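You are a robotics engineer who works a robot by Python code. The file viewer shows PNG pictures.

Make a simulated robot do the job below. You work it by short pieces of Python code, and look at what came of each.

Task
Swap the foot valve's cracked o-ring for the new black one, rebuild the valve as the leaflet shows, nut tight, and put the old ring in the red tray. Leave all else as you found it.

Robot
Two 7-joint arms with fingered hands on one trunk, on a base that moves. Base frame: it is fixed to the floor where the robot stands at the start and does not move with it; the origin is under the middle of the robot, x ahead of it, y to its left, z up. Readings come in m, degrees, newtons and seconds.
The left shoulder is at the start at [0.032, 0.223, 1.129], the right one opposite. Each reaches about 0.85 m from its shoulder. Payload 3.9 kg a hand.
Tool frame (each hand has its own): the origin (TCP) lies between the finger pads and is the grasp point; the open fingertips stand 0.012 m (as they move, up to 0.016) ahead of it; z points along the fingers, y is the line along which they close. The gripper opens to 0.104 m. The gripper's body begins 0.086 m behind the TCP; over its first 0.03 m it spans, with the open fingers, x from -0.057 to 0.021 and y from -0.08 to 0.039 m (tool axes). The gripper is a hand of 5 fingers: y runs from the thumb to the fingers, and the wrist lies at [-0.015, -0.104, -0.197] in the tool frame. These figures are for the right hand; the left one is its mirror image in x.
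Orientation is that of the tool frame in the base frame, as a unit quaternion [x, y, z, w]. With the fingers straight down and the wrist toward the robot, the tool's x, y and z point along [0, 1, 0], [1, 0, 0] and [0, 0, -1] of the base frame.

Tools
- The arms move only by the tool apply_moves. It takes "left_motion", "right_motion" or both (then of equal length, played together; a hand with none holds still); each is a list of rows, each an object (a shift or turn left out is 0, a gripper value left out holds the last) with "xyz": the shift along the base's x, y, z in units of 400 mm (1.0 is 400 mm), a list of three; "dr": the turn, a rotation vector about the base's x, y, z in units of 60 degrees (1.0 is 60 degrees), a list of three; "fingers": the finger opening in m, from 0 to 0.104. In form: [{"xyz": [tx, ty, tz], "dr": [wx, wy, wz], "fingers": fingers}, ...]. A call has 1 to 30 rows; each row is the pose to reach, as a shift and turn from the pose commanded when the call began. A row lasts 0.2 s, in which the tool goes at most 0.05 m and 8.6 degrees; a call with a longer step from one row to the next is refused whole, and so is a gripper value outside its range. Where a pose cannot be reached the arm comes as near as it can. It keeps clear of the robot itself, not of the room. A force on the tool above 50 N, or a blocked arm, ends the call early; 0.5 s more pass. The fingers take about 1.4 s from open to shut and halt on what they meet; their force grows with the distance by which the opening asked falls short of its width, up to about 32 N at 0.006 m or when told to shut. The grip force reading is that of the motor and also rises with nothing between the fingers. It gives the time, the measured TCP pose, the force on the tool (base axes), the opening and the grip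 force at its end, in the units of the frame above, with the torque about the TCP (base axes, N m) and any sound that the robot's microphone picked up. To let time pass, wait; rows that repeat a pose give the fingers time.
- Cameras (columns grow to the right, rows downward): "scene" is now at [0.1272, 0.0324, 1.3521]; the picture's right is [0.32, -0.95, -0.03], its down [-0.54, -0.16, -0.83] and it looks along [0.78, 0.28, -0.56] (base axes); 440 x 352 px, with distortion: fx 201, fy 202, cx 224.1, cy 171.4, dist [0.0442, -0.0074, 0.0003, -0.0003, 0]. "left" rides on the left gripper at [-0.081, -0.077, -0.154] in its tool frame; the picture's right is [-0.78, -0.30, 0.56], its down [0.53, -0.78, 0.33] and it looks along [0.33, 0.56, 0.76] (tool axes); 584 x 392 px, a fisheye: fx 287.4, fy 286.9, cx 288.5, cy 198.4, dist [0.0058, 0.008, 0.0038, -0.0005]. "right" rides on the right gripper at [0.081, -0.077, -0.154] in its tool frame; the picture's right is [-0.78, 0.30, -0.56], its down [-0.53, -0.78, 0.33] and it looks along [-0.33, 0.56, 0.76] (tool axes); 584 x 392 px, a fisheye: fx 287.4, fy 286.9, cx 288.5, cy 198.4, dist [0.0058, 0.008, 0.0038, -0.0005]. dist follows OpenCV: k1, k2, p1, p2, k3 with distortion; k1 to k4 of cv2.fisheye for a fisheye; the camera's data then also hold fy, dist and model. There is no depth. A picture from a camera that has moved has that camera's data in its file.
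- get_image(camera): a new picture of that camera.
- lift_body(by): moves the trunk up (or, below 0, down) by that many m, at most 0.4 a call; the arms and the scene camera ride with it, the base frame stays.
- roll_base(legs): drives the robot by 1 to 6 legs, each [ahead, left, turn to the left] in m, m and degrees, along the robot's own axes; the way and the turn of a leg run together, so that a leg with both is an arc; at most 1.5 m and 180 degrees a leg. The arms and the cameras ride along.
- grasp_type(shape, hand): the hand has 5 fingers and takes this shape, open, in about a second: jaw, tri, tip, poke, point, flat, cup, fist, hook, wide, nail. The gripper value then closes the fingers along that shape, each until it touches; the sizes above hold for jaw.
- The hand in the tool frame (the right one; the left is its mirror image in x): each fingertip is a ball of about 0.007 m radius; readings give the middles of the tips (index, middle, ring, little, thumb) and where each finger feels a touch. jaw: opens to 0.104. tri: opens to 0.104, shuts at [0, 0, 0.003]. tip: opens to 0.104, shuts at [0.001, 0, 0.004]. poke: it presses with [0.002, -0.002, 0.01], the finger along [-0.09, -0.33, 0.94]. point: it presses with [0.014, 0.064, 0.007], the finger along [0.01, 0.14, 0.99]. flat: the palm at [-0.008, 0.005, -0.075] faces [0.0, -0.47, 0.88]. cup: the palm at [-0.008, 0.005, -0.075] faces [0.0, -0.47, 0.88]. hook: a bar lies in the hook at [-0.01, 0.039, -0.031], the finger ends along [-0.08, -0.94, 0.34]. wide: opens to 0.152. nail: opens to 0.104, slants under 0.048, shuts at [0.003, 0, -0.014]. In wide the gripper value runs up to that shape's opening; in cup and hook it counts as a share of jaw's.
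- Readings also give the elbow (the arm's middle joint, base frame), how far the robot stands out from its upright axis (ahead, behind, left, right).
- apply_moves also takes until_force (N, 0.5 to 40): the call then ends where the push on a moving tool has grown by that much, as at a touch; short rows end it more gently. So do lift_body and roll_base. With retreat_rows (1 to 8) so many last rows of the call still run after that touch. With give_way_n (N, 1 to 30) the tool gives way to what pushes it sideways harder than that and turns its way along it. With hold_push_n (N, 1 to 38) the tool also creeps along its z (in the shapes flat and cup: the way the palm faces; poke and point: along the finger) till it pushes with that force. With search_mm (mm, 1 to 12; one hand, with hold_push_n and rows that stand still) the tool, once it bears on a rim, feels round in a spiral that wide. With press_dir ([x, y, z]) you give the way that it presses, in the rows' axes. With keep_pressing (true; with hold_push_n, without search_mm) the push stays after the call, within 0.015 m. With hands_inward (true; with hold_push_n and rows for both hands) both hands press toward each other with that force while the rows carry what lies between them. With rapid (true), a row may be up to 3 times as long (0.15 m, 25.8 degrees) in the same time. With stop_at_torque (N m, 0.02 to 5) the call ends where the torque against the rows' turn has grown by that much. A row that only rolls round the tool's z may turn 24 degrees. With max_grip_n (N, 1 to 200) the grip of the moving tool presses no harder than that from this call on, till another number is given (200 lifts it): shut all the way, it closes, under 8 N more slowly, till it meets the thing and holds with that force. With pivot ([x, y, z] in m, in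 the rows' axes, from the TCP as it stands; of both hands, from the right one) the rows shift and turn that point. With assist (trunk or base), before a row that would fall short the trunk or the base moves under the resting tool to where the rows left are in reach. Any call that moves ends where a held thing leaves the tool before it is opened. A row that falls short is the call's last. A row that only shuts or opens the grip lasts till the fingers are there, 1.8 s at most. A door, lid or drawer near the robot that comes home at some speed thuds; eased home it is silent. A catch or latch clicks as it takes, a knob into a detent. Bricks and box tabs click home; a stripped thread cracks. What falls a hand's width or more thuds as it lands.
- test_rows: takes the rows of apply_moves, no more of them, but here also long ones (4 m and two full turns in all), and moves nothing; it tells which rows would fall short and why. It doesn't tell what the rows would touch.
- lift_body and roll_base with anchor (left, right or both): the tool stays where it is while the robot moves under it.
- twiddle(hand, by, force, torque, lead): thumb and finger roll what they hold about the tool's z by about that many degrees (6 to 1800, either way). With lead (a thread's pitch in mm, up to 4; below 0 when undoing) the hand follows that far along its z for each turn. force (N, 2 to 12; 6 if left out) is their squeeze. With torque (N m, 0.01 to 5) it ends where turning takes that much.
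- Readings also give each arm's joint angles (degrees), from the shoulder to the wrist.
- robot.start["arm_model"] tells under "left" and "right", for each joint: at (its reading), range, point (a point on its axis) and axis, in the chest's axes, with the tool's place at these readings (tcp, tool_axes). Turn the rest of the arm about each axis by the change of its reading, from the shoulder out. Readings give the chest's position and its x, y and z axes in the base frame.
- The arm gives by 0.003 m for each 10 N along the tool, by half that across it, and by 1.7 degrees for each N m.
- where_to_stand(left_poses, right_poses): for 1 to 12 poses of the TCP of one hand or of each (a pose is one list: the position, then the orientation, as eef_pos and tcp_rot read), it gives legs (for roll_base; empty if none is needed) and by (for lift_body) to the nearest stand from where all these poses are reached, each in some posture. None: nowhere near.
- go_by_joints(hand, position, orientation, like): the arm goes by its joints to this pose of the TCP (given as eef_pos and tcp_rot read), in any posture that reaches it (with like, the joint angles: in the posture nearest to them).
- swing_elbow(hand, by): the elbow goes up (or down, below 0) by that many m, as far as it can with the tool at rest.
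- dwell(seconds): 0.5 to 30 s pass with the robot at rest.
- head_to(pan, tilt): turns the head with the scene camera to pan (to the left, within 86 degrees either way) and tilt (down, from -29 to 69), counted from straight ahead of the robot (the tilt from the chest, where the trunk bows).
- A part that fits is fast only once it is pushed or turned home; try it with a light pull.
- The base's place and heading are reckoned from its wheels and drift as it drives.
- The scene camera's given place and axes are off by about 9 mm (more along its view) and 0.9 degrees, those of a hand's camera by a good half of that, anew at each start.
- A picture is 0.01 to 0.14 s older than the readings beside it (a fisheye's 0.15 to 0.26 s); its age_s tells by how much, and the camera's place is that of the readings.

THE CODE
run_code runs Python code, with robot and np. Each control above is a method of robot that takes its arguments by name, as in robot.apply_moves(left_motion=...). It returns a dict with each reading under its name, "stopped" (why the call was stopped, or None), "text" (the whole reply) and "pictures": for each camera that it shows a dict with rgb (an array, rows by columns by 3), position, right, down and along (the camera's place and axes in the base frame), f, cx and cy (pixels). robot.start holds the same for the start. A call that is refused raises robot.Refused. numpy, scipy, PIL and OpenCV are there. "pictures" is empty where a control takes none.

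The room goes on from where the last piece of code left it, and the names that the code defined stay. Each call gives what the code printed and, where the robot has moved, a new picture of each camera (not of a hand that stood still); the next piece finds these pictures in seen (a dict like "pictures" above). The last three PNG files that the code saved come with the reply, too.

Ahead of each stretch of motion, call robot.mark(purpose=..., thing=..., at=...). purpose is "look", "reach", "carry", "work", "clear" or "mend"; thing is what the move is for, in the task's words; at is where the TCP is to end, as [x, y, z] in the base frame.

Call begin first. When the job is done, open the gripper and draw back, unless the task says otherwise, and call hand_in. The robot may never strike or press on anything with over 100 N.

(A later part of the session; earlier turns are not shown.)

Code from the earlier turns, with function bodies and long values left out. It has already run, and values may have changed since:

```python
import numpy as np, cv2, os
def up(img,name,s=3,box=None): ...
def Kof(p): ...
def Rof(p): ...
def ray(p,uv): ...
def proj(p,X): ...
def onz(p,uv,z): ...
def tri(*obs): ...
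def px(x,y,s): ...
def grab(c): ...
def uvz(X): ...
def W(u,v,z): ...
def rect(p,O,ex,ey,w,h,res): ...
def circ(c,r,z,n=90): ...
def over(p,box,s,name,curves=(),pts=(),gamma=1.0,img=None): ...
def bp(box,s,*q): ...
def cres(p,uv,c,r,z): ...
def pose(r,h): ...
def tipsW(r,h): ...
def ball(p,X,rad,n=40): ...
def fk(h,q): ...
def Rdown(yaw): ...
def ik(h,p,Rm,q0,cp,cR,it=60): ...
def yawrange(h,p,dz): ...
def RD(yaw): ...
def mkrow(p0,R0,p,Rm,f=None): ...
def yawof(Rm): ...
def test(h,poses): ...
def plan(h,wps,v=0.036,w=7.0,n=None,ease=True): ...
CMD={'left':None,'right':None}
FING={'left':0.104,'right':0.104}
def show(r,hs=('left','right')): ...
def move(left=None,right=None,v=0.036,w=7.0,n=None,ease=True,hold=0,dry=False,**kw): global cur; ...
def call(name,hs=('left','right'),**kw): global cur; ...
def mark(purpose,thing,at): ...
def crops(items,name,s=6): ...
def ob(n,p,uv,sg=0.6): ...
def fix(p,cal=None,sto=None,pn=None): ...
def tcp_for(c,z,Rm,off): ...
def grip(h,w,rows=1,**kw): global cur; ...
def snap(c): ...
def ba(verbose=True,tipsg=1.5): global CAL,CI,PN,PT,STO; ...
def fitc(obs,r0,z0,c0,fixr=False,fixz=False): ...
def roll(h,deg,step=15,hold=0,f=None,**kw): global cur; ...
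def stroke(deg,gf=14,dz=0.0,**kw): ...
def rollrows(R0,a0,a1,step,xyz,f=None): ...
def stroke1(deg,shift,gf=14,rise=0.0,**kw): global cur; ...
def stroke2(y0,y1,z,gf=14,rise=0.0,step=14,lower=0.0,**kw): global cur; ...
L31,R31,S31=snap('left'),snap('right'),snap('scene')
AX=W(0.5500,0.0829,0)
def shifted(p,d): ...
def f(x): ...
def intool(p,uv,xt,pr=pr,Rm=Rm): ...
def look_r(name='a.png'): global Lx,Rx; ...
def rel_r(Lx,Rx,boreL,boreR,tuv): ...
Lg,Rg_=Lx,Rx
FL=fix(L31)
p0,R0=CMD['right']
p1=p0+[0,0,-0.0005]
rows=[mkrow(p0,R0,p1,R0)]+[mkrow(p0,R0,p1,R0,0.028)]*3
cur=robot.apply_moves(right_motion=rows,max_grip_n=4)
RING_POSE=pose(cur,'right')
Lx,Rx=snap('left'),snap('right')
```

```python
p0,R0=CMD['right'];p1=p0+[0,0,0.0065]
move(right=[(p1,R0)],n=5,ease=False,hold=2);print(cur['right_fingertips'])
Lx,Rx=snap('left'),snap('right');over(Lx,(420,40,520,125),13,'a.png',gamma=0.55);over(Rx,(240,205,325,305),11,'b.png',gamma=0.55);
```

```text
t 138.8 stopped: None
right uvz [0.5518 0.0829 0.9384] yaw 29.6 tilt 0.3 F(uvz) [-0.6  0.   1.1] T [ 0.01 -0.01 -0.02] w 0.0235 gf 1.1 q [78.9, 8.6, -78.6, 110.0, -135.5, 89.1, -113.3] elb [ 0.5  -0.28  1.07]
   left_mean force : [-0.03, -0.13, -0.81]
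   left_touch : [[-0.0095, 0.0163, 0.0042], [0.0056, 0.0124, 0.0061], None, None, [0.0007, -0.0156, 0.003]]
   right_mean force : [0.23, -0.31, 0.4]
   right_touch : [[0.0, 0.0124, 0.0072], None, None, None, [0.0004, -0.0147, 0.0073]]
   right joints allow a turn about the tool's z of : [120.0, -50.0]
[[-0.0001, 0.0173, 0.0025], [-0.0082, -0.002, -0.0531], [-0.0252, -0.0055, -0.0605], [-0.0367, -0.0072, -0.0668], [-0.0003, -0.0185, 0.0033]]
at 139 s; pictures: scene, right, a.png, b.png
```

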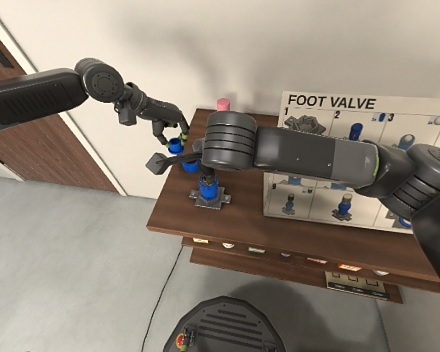

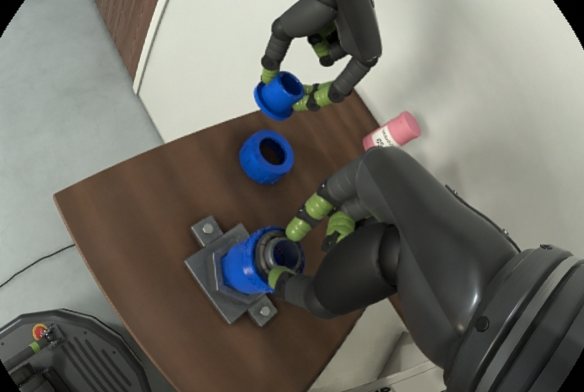

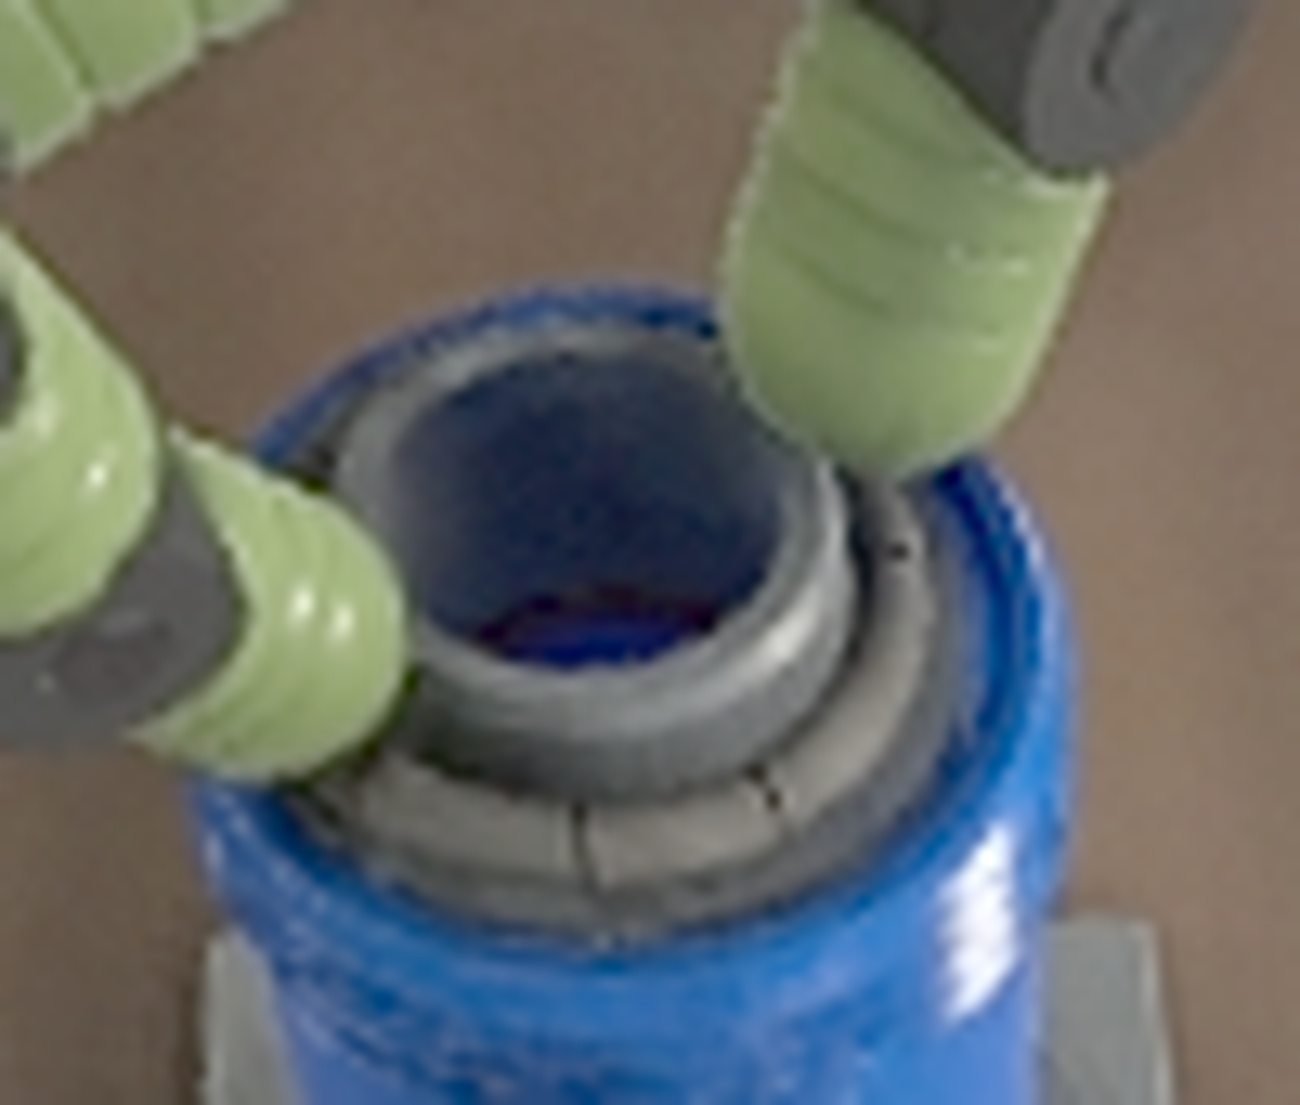

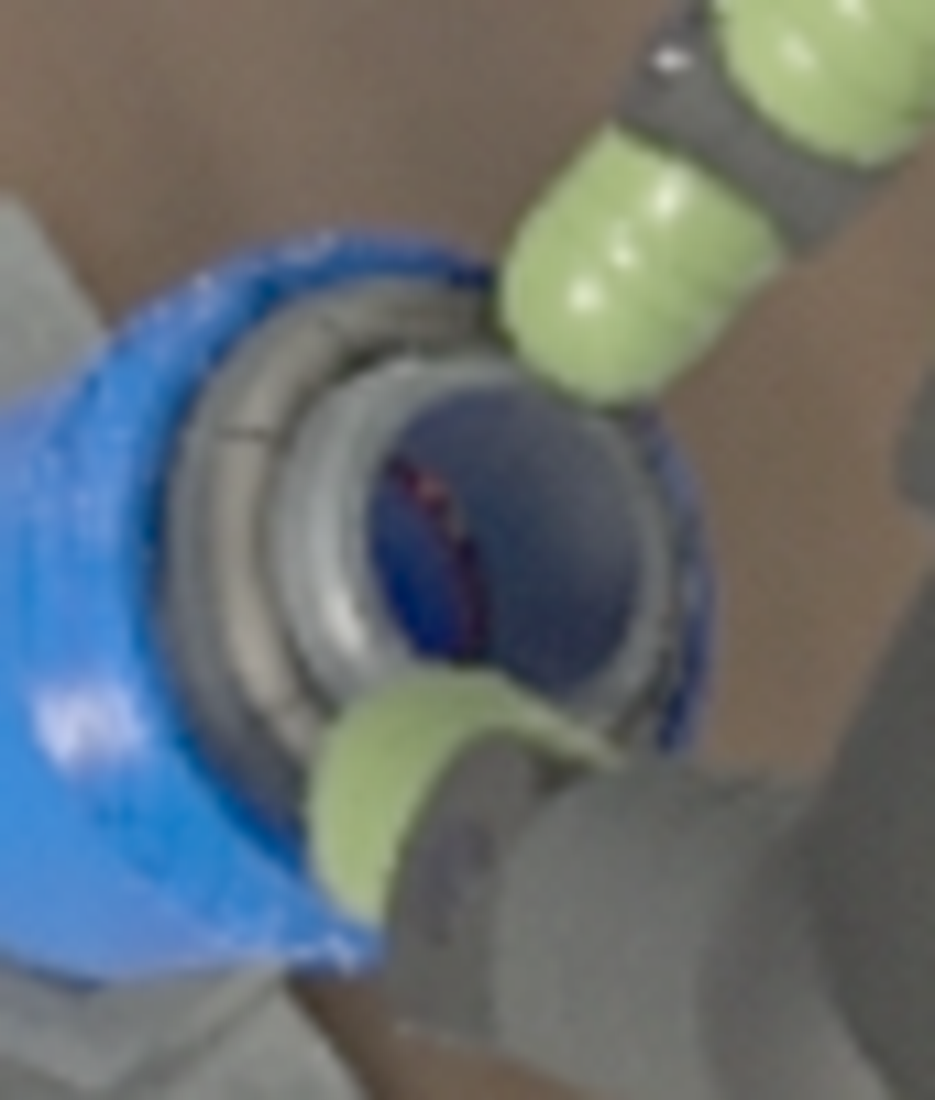

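```python
p0,R0=CMD['right']
mark('mend','cracked o-ring',p0*[1,1,0]+[0,0,0.918])
call('grasp_type',shape='nail',hand='right',hs=('right',))
grip('right',0.034,max_grip_n=5);print(cur['right_fingertips'])
ft=np.array(cur['right_fingertips']);mid=(ft[0]+ft[4])/2;print(mid,uvz(p0))
p1=p0+R0@np.array([0.0007-mid[0],-0.0008-mid[1],0])
move(right=[(p1+[0,0,-0.014],R0)],n=4,hold=2);print(cur['right_fingertips'])
Lx,Rx=snap('left'),snap('right');over(Lx,(410,25,535,125),11,'a.png',gamma=0.55);over(Rx,(235,190,345,315),9,'b.png',gamma=0.55);
```

```text
t 139.7 stopped: None
right uvz [0.5519 0.0828 0.9379] yaw 29.6 tilt 0.3 F(uvz) [-0.1  0.4  0.2] T [ 0.    0.01 -0.02] w 0.0981 gf 0.1 q [78.9, 8.6, -78.7, 110.0, -135.6, 89.0, -113.3] elb [ 0.5  -0.28  1.07]
   left_touch : [[-0.0091, 0.0171, 0.0048], [0.006, 0.0129, 0.0069], None, None, [0.0001, -0.0164, 0.0023]]
t 141.8 stopped: None
right uvz [0.5519 0.0828 0.9379] yaw 29.6 tilt 0.3 F(uvz) [-0.8 -0.3  0.7] T [-0.02 -0.01 -0.01] w 0.0343 gf 0.0 q [78.9, 8.6, -78.7, 110.0, -135.6, 89.0, -113.3] elb [ 0.5  -0.28  1.07]
   left_mean force : [0.11, -0.09, -0.15]
   left_touch : [[-0.0086, 0.0163, 0.004], [0.0056, 0.0133, 0.0076], None, None, [-0.0005, -0.0169, 0.003]]
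   right_mean force : [-0.16, -0.02, 0.03]
   right joints allow a turn about the tool's z of : [120.0, -50.0]
[[0.0023, 0.0238, -0.0138], [-0.0087, -0.0044, -0.0466], [-0.0243, -0.0072, -0.0571], [-0.0359, -0.0085, -0.0625], [0.0009, -0.0247, -0.0154]]
[ 0.0016 -0.0004 -0.0146] [0.5508 0.0837 0.9375]
t 143.1 stopped: None
right uvz [0.5535 0.0811 0.9242] yaw 29.6 tilt 0.3 F(uvz) [ 0.4  0.1 -0.6] T [ 0.01 -0.01  0.05] w 0.0344 gf 0.2 q [77.7, 9.2, -80.1, 109.9, -137.1, 87.6, -113.1] elb [ 0.5  -0.28  1.06]
   left_mean force : [-0.2, -0.15, -0.38]
   left_touch : [[-0.0094, 0.0155, 0.004], [0.0062, 0.0128, 0.0071], None, None, [0.0005, -0.0156, 0.0031]]
   right_mean force : [0.44, -0.09, -0.09]
   right joints allow a turn about the tool's z of : [130.0, -50.0]
[[0.0023, 0.0238, -0.0138], [-0.0087, -0.0044, -0.0466], [-0.0243, -0.0072, -0.0571], [-0.0359, -0.0085, -0.0625], [0.0009, -0.0247, -0.0154]]
at 143 s; pictures: scene, right, a.png, b.png
```

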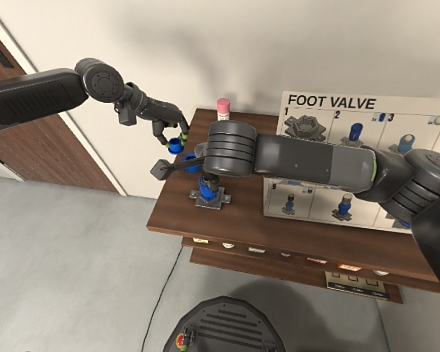

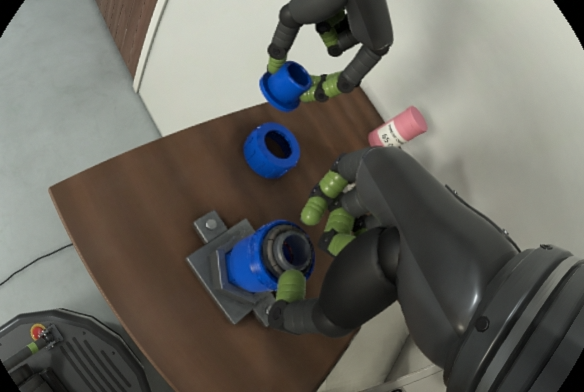

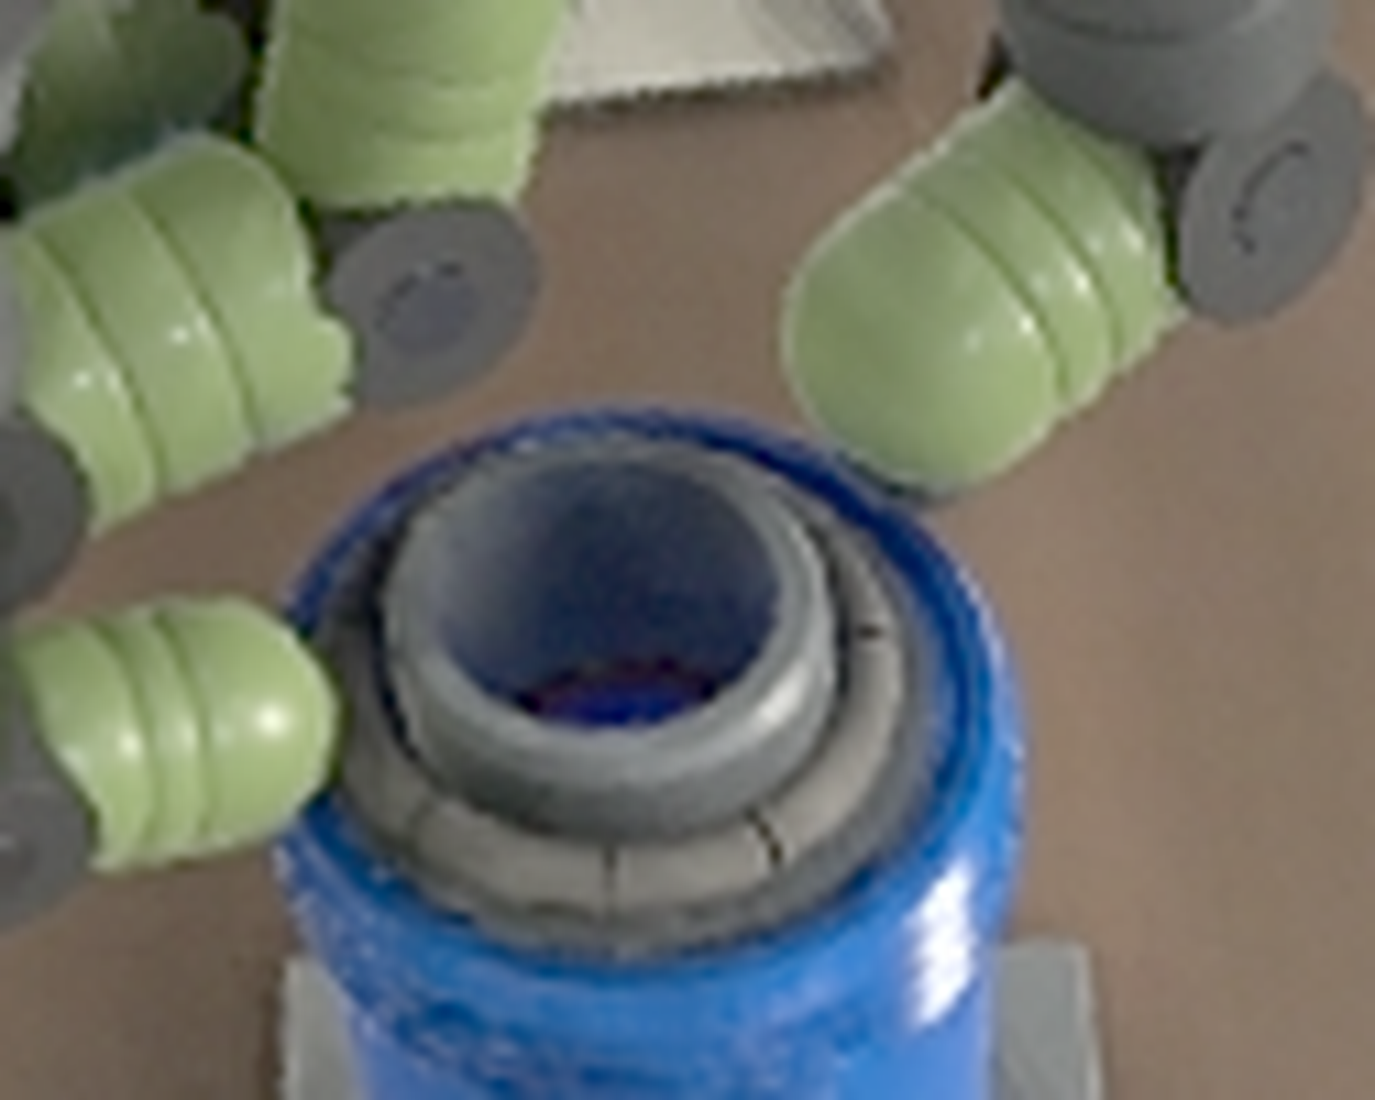

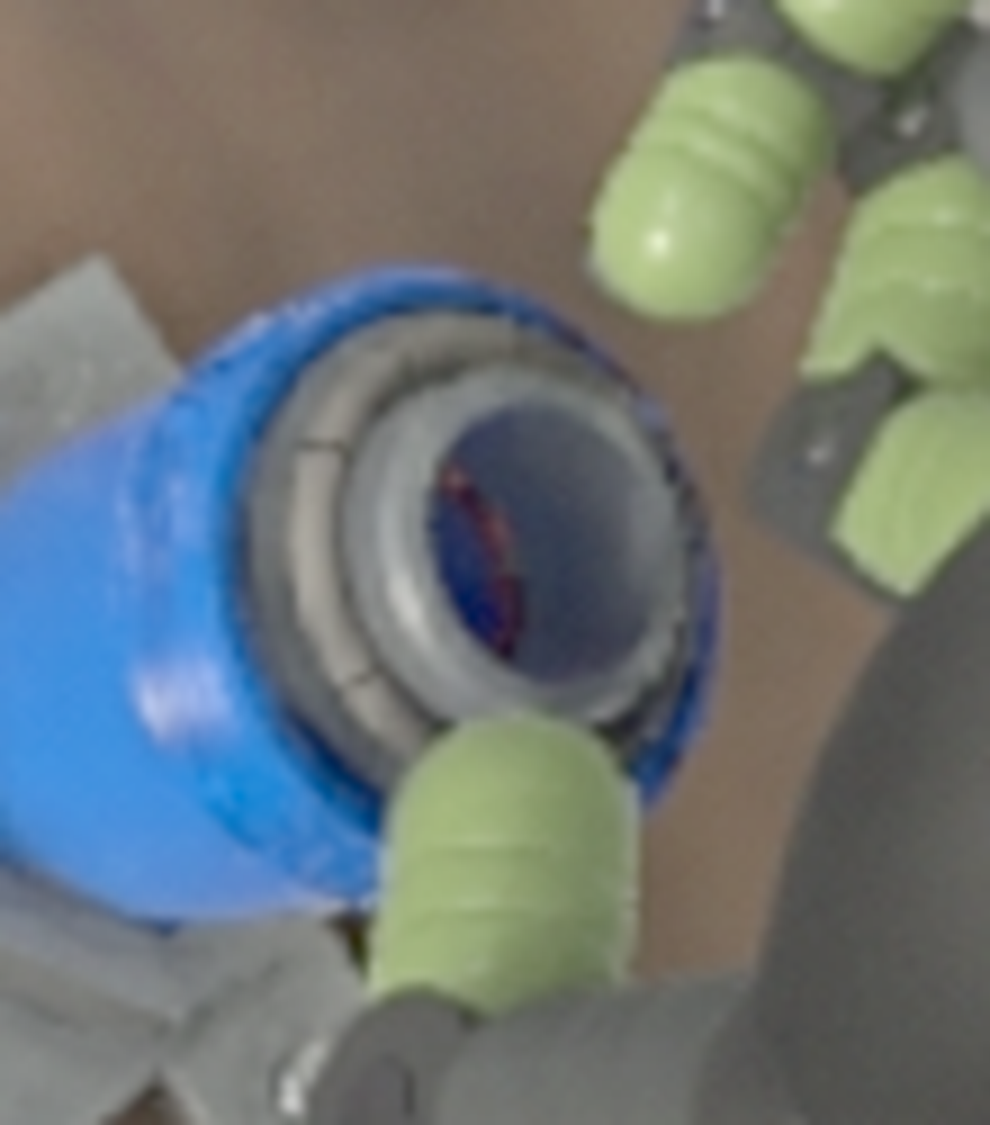

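```python
def rel2(Lx,Rx,boreL,boreR,tuv,ztool):
    FL,FR=fix(Lx),fix(Rx);rd=Rx['rd'];tw=tipsW(rd,'right')[[0,4]];p,Rm=pose(rd,'right');zb=p[2]-ztool
    x=fitc([(FR,boreR)],0.0102,zb,AX,False,True);print(' right cam: boss in tool',Rm.T@(np.r_[x[:2],zb]-p))
    if boreL is not None:
        x=fitc([(FL,boreL)],0.0102,0.9328,AX,False,True)
        T=[onz(FL,tuv[i],tw[i][2]-zb+0.9328) for i in(0,1)];m=(T[0]+T[1])/2
        print(' left cam: boss minus tips mid, tool axes',Rm.T@(np.r_[x[:2],0.9328]-m),'tips sep',np.linalg.norm(T[0]-T[1]),np.linalg.norm(tw[0]-tw[1]),'tips mid',Rm.T@(tw.mean(0)-p))
rel2(Lx,Rx,bp((410,25),11,(433,600),(480,500),(610,455),(730,505),(780,600),(730,695),(605,730),(480,690)),bp((235,190),9,(430,515),(465,435),(530,403),(610,450),(650,560),(620,650),(555,683),(470,630)),bp((410,25),11,(205,725),(915,345)),-0.007)
rel2(Lg,Rg_,bp((400,20),9,(447,535),(490,455),(595,422),(725,545),(685,620),(590,648),(500,620)),bp((220,185),8,(437,530),(465,460),(520,428),(635,520),(640,590),(445,590)),bp((400,20),9,(378,640),(762,435)),0.005)
```

```text
circle uv [0.5516 0.0824] r 0.0097 z 0.9312 rms 0.0002
 right cam: boss in tool [ 0.002  -0.0009 -0.007 ]
circle uv [0.5504 0.0833] r 0.0104 z 0.9328 rms 0.0002
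 left cam: boss minus tips mid, tool axes [-0.0012 -0.0022  0.0076] tips sep 0.04902246138792475 0.048546575574390426 tips mid [ 0.0016 -0.0005 -0.0146]
circle uv [0.5547 0.0821] r 0.0106 z 0.9302 rms 0.0001
 right cam: boss in tool [-0.0018  0.0021  0.005 ]
circle uv [0.5502 0.0837] r 0.0103 z 0.9328 rms 0.0002
 left cam: boss minus tips mid, tool axes [-0.0022 -0.0022  0.003 ] tips sep 0.032704589906328976 0.03422469868384527 tips mid [ 0.0004 -0.0001  0.002 ]
at 143 s; pictures: none, as the robot has not moved
```

```python
p0,R0=CMD['right'];p1=p0+R0@np.array([-0.0003,-0.0008,0])
rows=[mkrow(p0,R0,p1-[0,0,z],R0) for z in np.arange(0.002,0.0121,0.001)]
cur=robot.apply_moves(right_motion=rows,until_force=2.8)
CMD['right']=None if cur['stopped'] else (p1-[0,0,0.012],R0)
show(cur,('right',));print(cur['right_fingertips'])
Lx,Rx=snap('left'),snap('right');over(Lx,(410,25,535,125),11,'a.png',gamma=0.55);over(Rx,(235,190,345,315),9,'b.png',gamma=0.55);
```

```text
t 145.4 stopped: stopped in row 9 (right hand): the force on the tool changed by as much as was asked; the commanded pose now lies on the row's line, as far along as the tool got
right uvz [0.5522 0.0809 0.9178] yaw 29.6 tilt 0.3 F(uvz) [-0.3  0.1  2.2] T [ 0.03 -0.02  0.  ] w 0.0346 gf 0.0 q [76.7, 9.3, -80.2, 110.1, -138.2, 87.6, -113.2] elb [ 0.5  -0.28  1.05]
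   left_touch : [[-0.0089, 0.0157, 0.0038], [0.0054, 0.0126, 0.0068], None, None, [-0.0002, -0.0162, 0.0033]]
   right_touch : [[0.0062, 0.0201, -0.0069], None, None, None, None]
   right joints allow a turn about the tool's z of : [130.0, -50.0]
   stopped in row 9 (right hand) : the force on the tool changed by as much as was asked; the commanded pose now lies on the row's line, as far along as the tool got
[[0.0023, 0.0238, -0.0138], [-0.0087, -0.0044, -0.0466], [-0.0243, -0.0072, -0.0571], [-0.0359, -0.0085, -0.0625], [0.0009, -0.0247, -0.0154]]
at 145 s; pictures: scene, right, a.png, b.png
```

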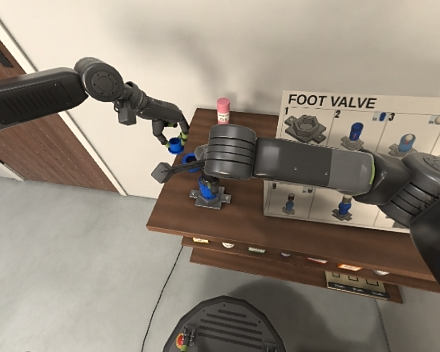

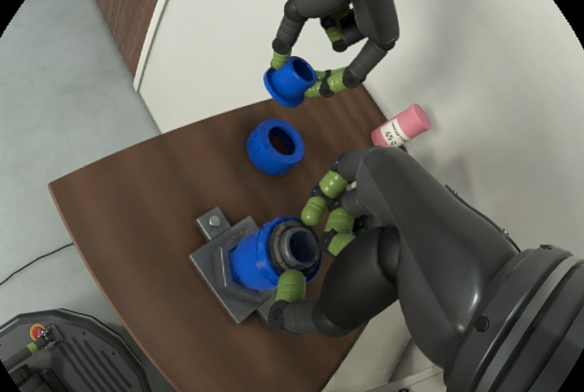

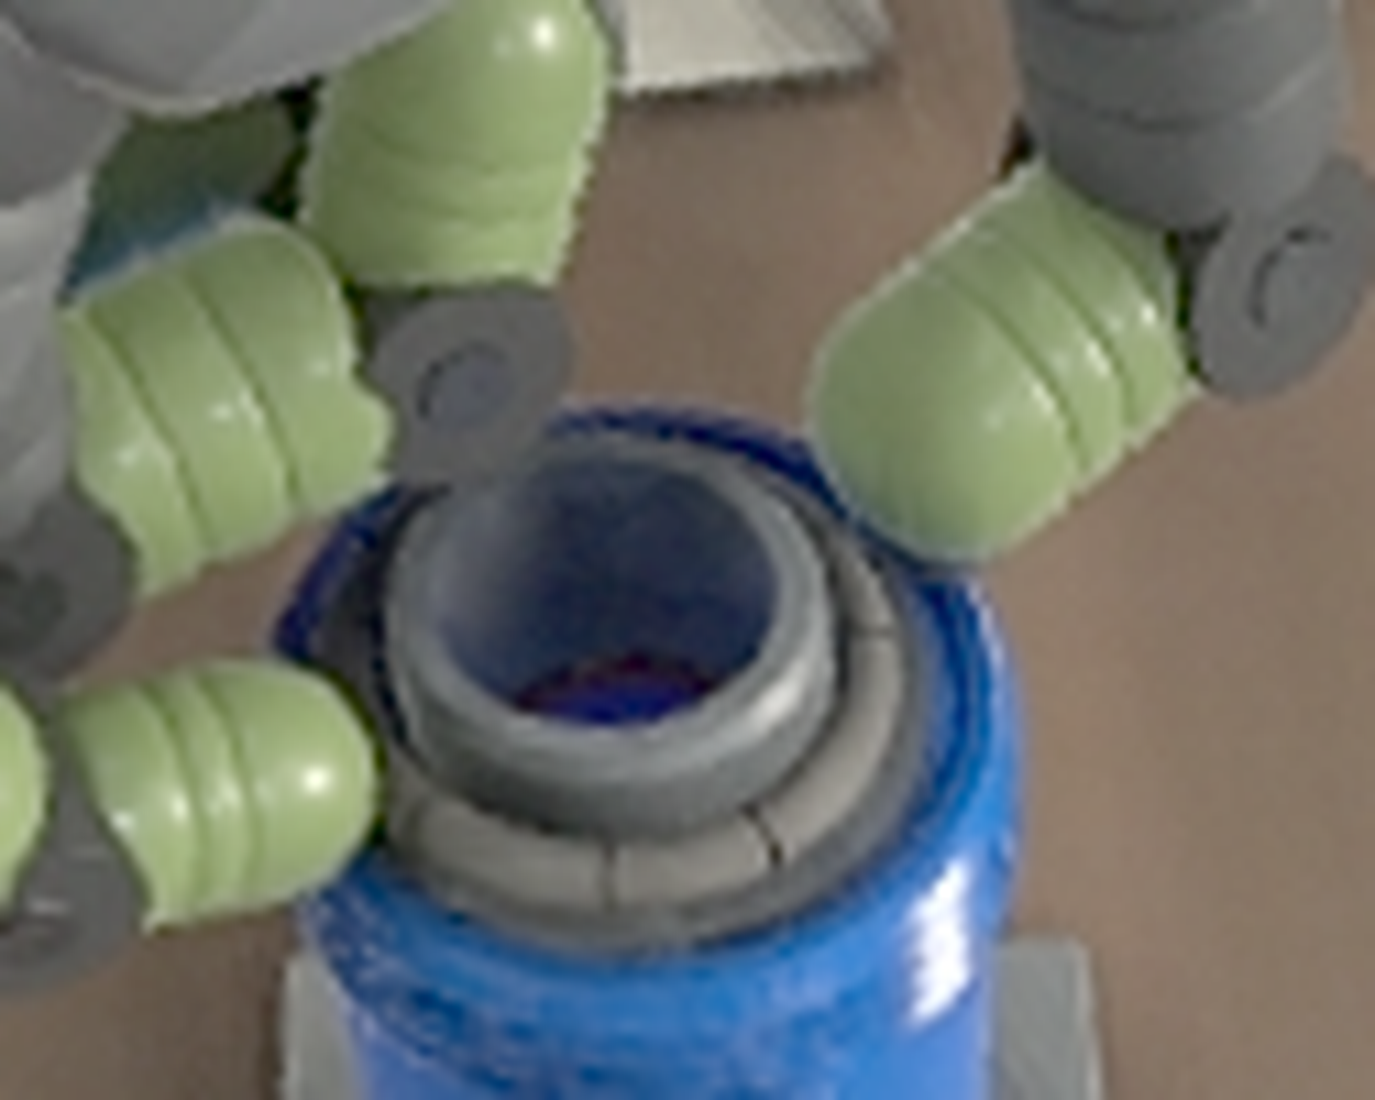

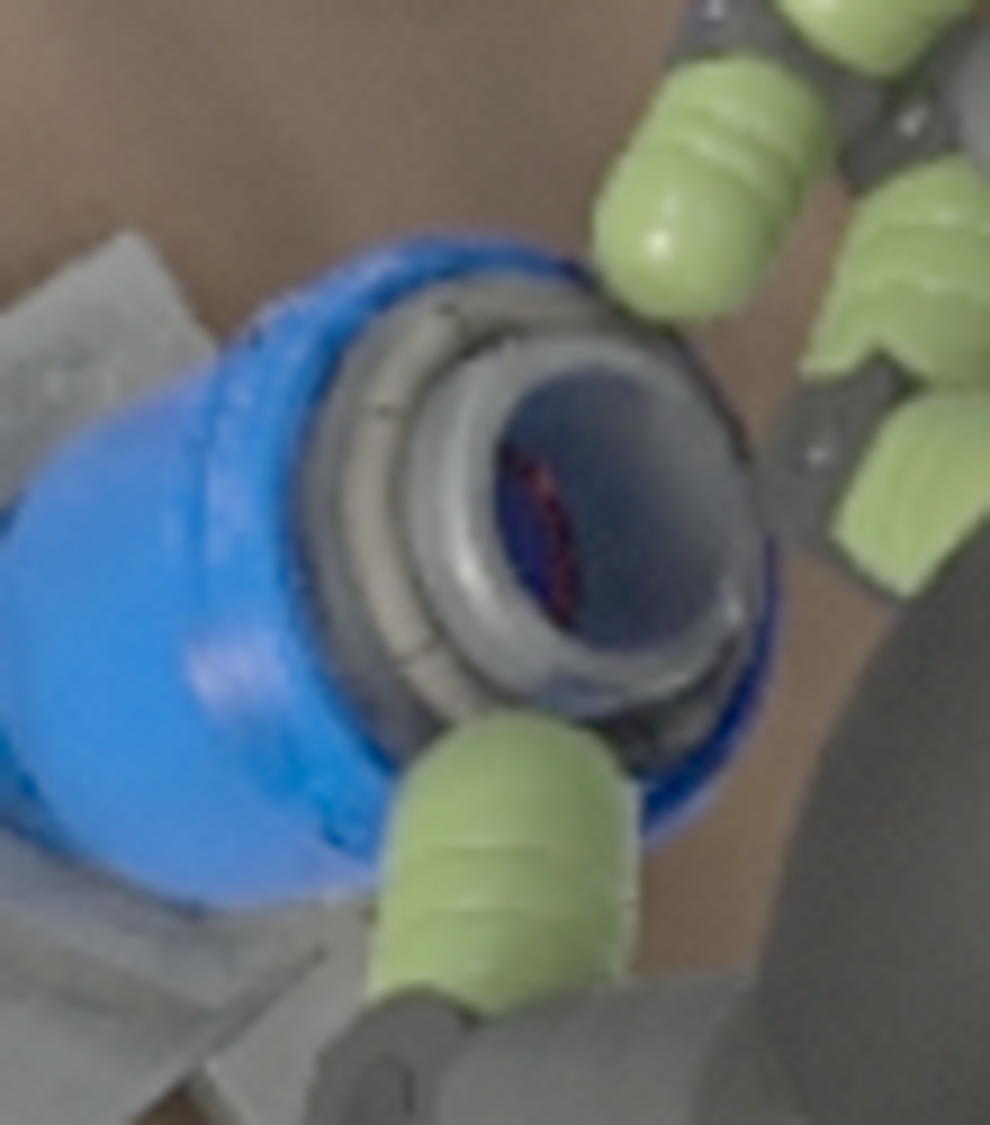

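```python
mark('work','cracked o-ring',cur['right_eef_pos'])
cur=robot.apply_moves(right_motion=[{'fingers':0.034}]*2+[{'fingers':0.0}]*4,hold_push_n=3.5,max_grip_n=5);FING['right']=0.0;CMD['right']=None
show(cur,('right',));print(cur['right_fingertips']);RING_POSE=pose(cur,'right')
Lx,Rx=snap('left'),snap('right');over(Lx,(410,25,535,125),11,'a.png',gamma=0.55);over(Rx,(235,190,345,315),9,'b.png',gamma=0.55);
```

```text
t 147.2 stopped: None
right uvz [0.5517 0.0807 0.9179] yaw 29.8 tilt 0.5 F(uvz) [-0.8 -0.2  2.9] T [ 0.06 -0.07  0.  ] w 0.0298 gf 4.7 q [76.7, 9.3, -80.2, 110.2, -138.2, 87.5, -113.2] elb [ 0.5  -0.28  1.05]
   left_mean force : [-0.2, 0.01, -0.21]
   left_touch : [[-0.0088, 0.0161, 0.0045], [0.0052, 0.0131, 0.01], None, None, [0.0012, -0.0169, 0.0029]]
   right_mean force : [-0.06, 0.2, 3.11]
   right_touch : [[0.0021, 0.0179, -0.0084], None, None, None, [0.0023, -0.0185, -0.0087]]
   right joints allow a turn about the tool's z of : [130.0, -50.0]
[[0.0023, 0.0222, -0.0146], [-0.0091, -0.0031, -0.0547], [-0.025, -0.0062, -0.0631], [-0.0356, -0.0079, -0.0677], [0.0025, -0.0232, -0.0154]]
at 147 s; pictures: scene, right, a.png, b.png
```

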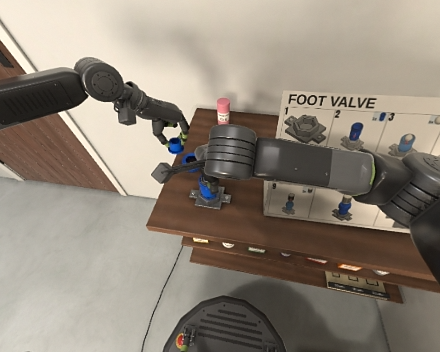

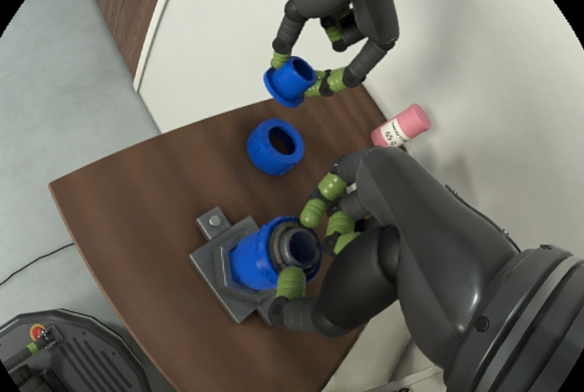

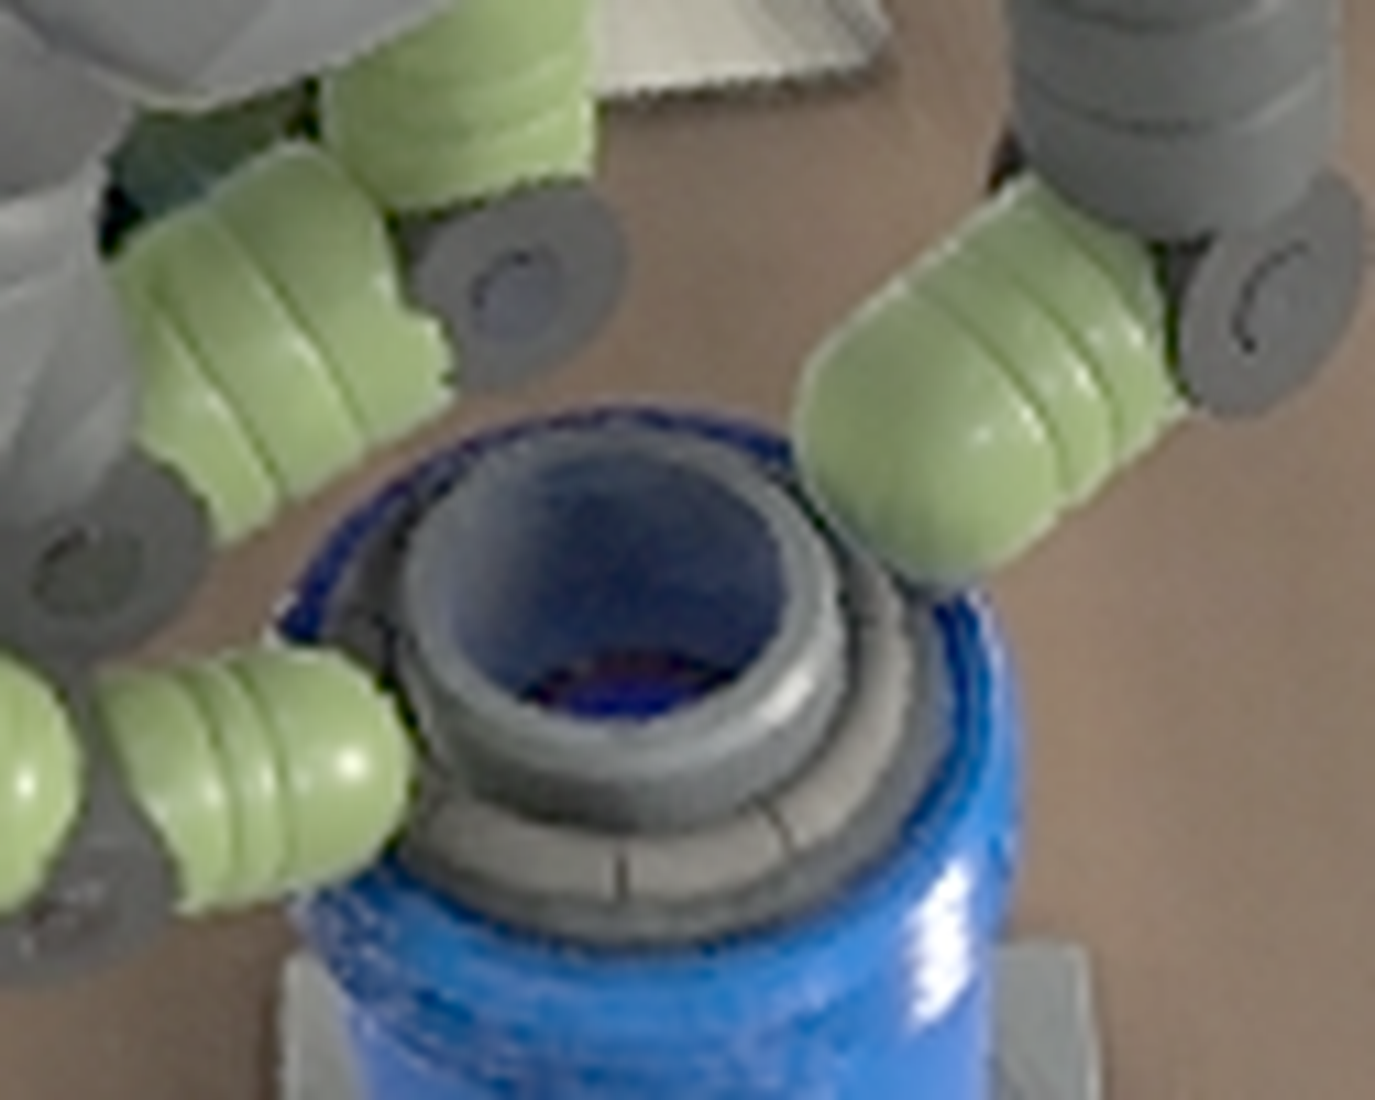

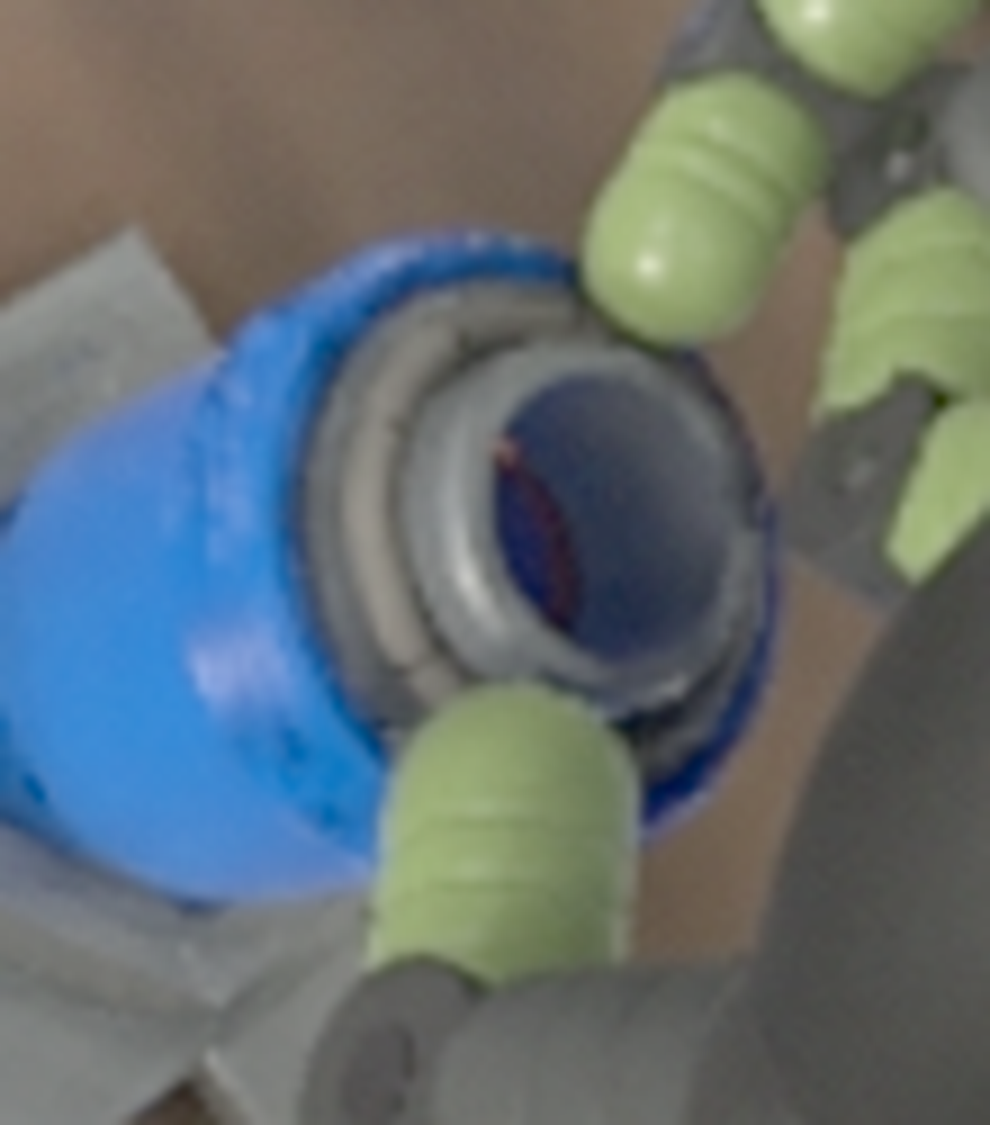

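```python
p0,R0=pose(cur,'right');p1=p0+[0,0,0.007]
move(right=[(p1,R0)],n=4,ease=False,hold=2);print(cur['right_fingertips'],cur['left_fingertips'])
Lx,Rx=snap('left'),snap('right');over(Lx,(410,25,535,125),11,'a.png',gamma=0.55);over(Rx,(235,190,345,315),9,'b.png',gamma=0.55);
crops([(L31,(215,180,345,315)),(Lx,(215,180,345,315))],'c.png',6)
```

```text
t 148.5 stopped: None
right uvz [0.5519 0.0811 0.9227] yaw 29.6 tilt 0.3 F(uvz) [ 0.8 -0.9  0.4] T [ 0.03  0.01 -0.02] w 0.0291 gf 4.8 q [77.3, 9.2, -79.7, 110.2, -137.4, 88.1, -113.2] elb [ 0.5  -0.28  1.06]
   left_mean force : [0.18, -0.49, -0.28]
   left_touch : [[-0.0084, 0.016, 0.0042], [0.005, 0.0134, 0.01], None, None, [0.0011, -0.0164, 0.003]]
   right_mean force : [-0.15, -0.06, 0.2]
   right_touch : [[0.0008, 0.0182, -0.0077], None, None, None, [0.0027, -0.0181, -0.0095]]
   right joints allow a turn about the tool's z of : [130.0, -50.0]
[[0.0023, 0.022, -0.0126], [-0.009, -0.0026, -0.0568], [-0.0256, -0.0052, -0.0648], [-0.0357, -0.0054, -0.0687], [0.0025, -0.0232, -0.0154]] [[-0.0091, 0.0177, 0.0045], [0.0086, 0.0154, 0.003], [0.0257, -0.0049, -0.0657], [0.0365, -0.0063, -0.0702], [0.0007, -0.0179, 0.0027]]
at 149 s; pictures: scene, right, a.png, b.png, c.png
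```

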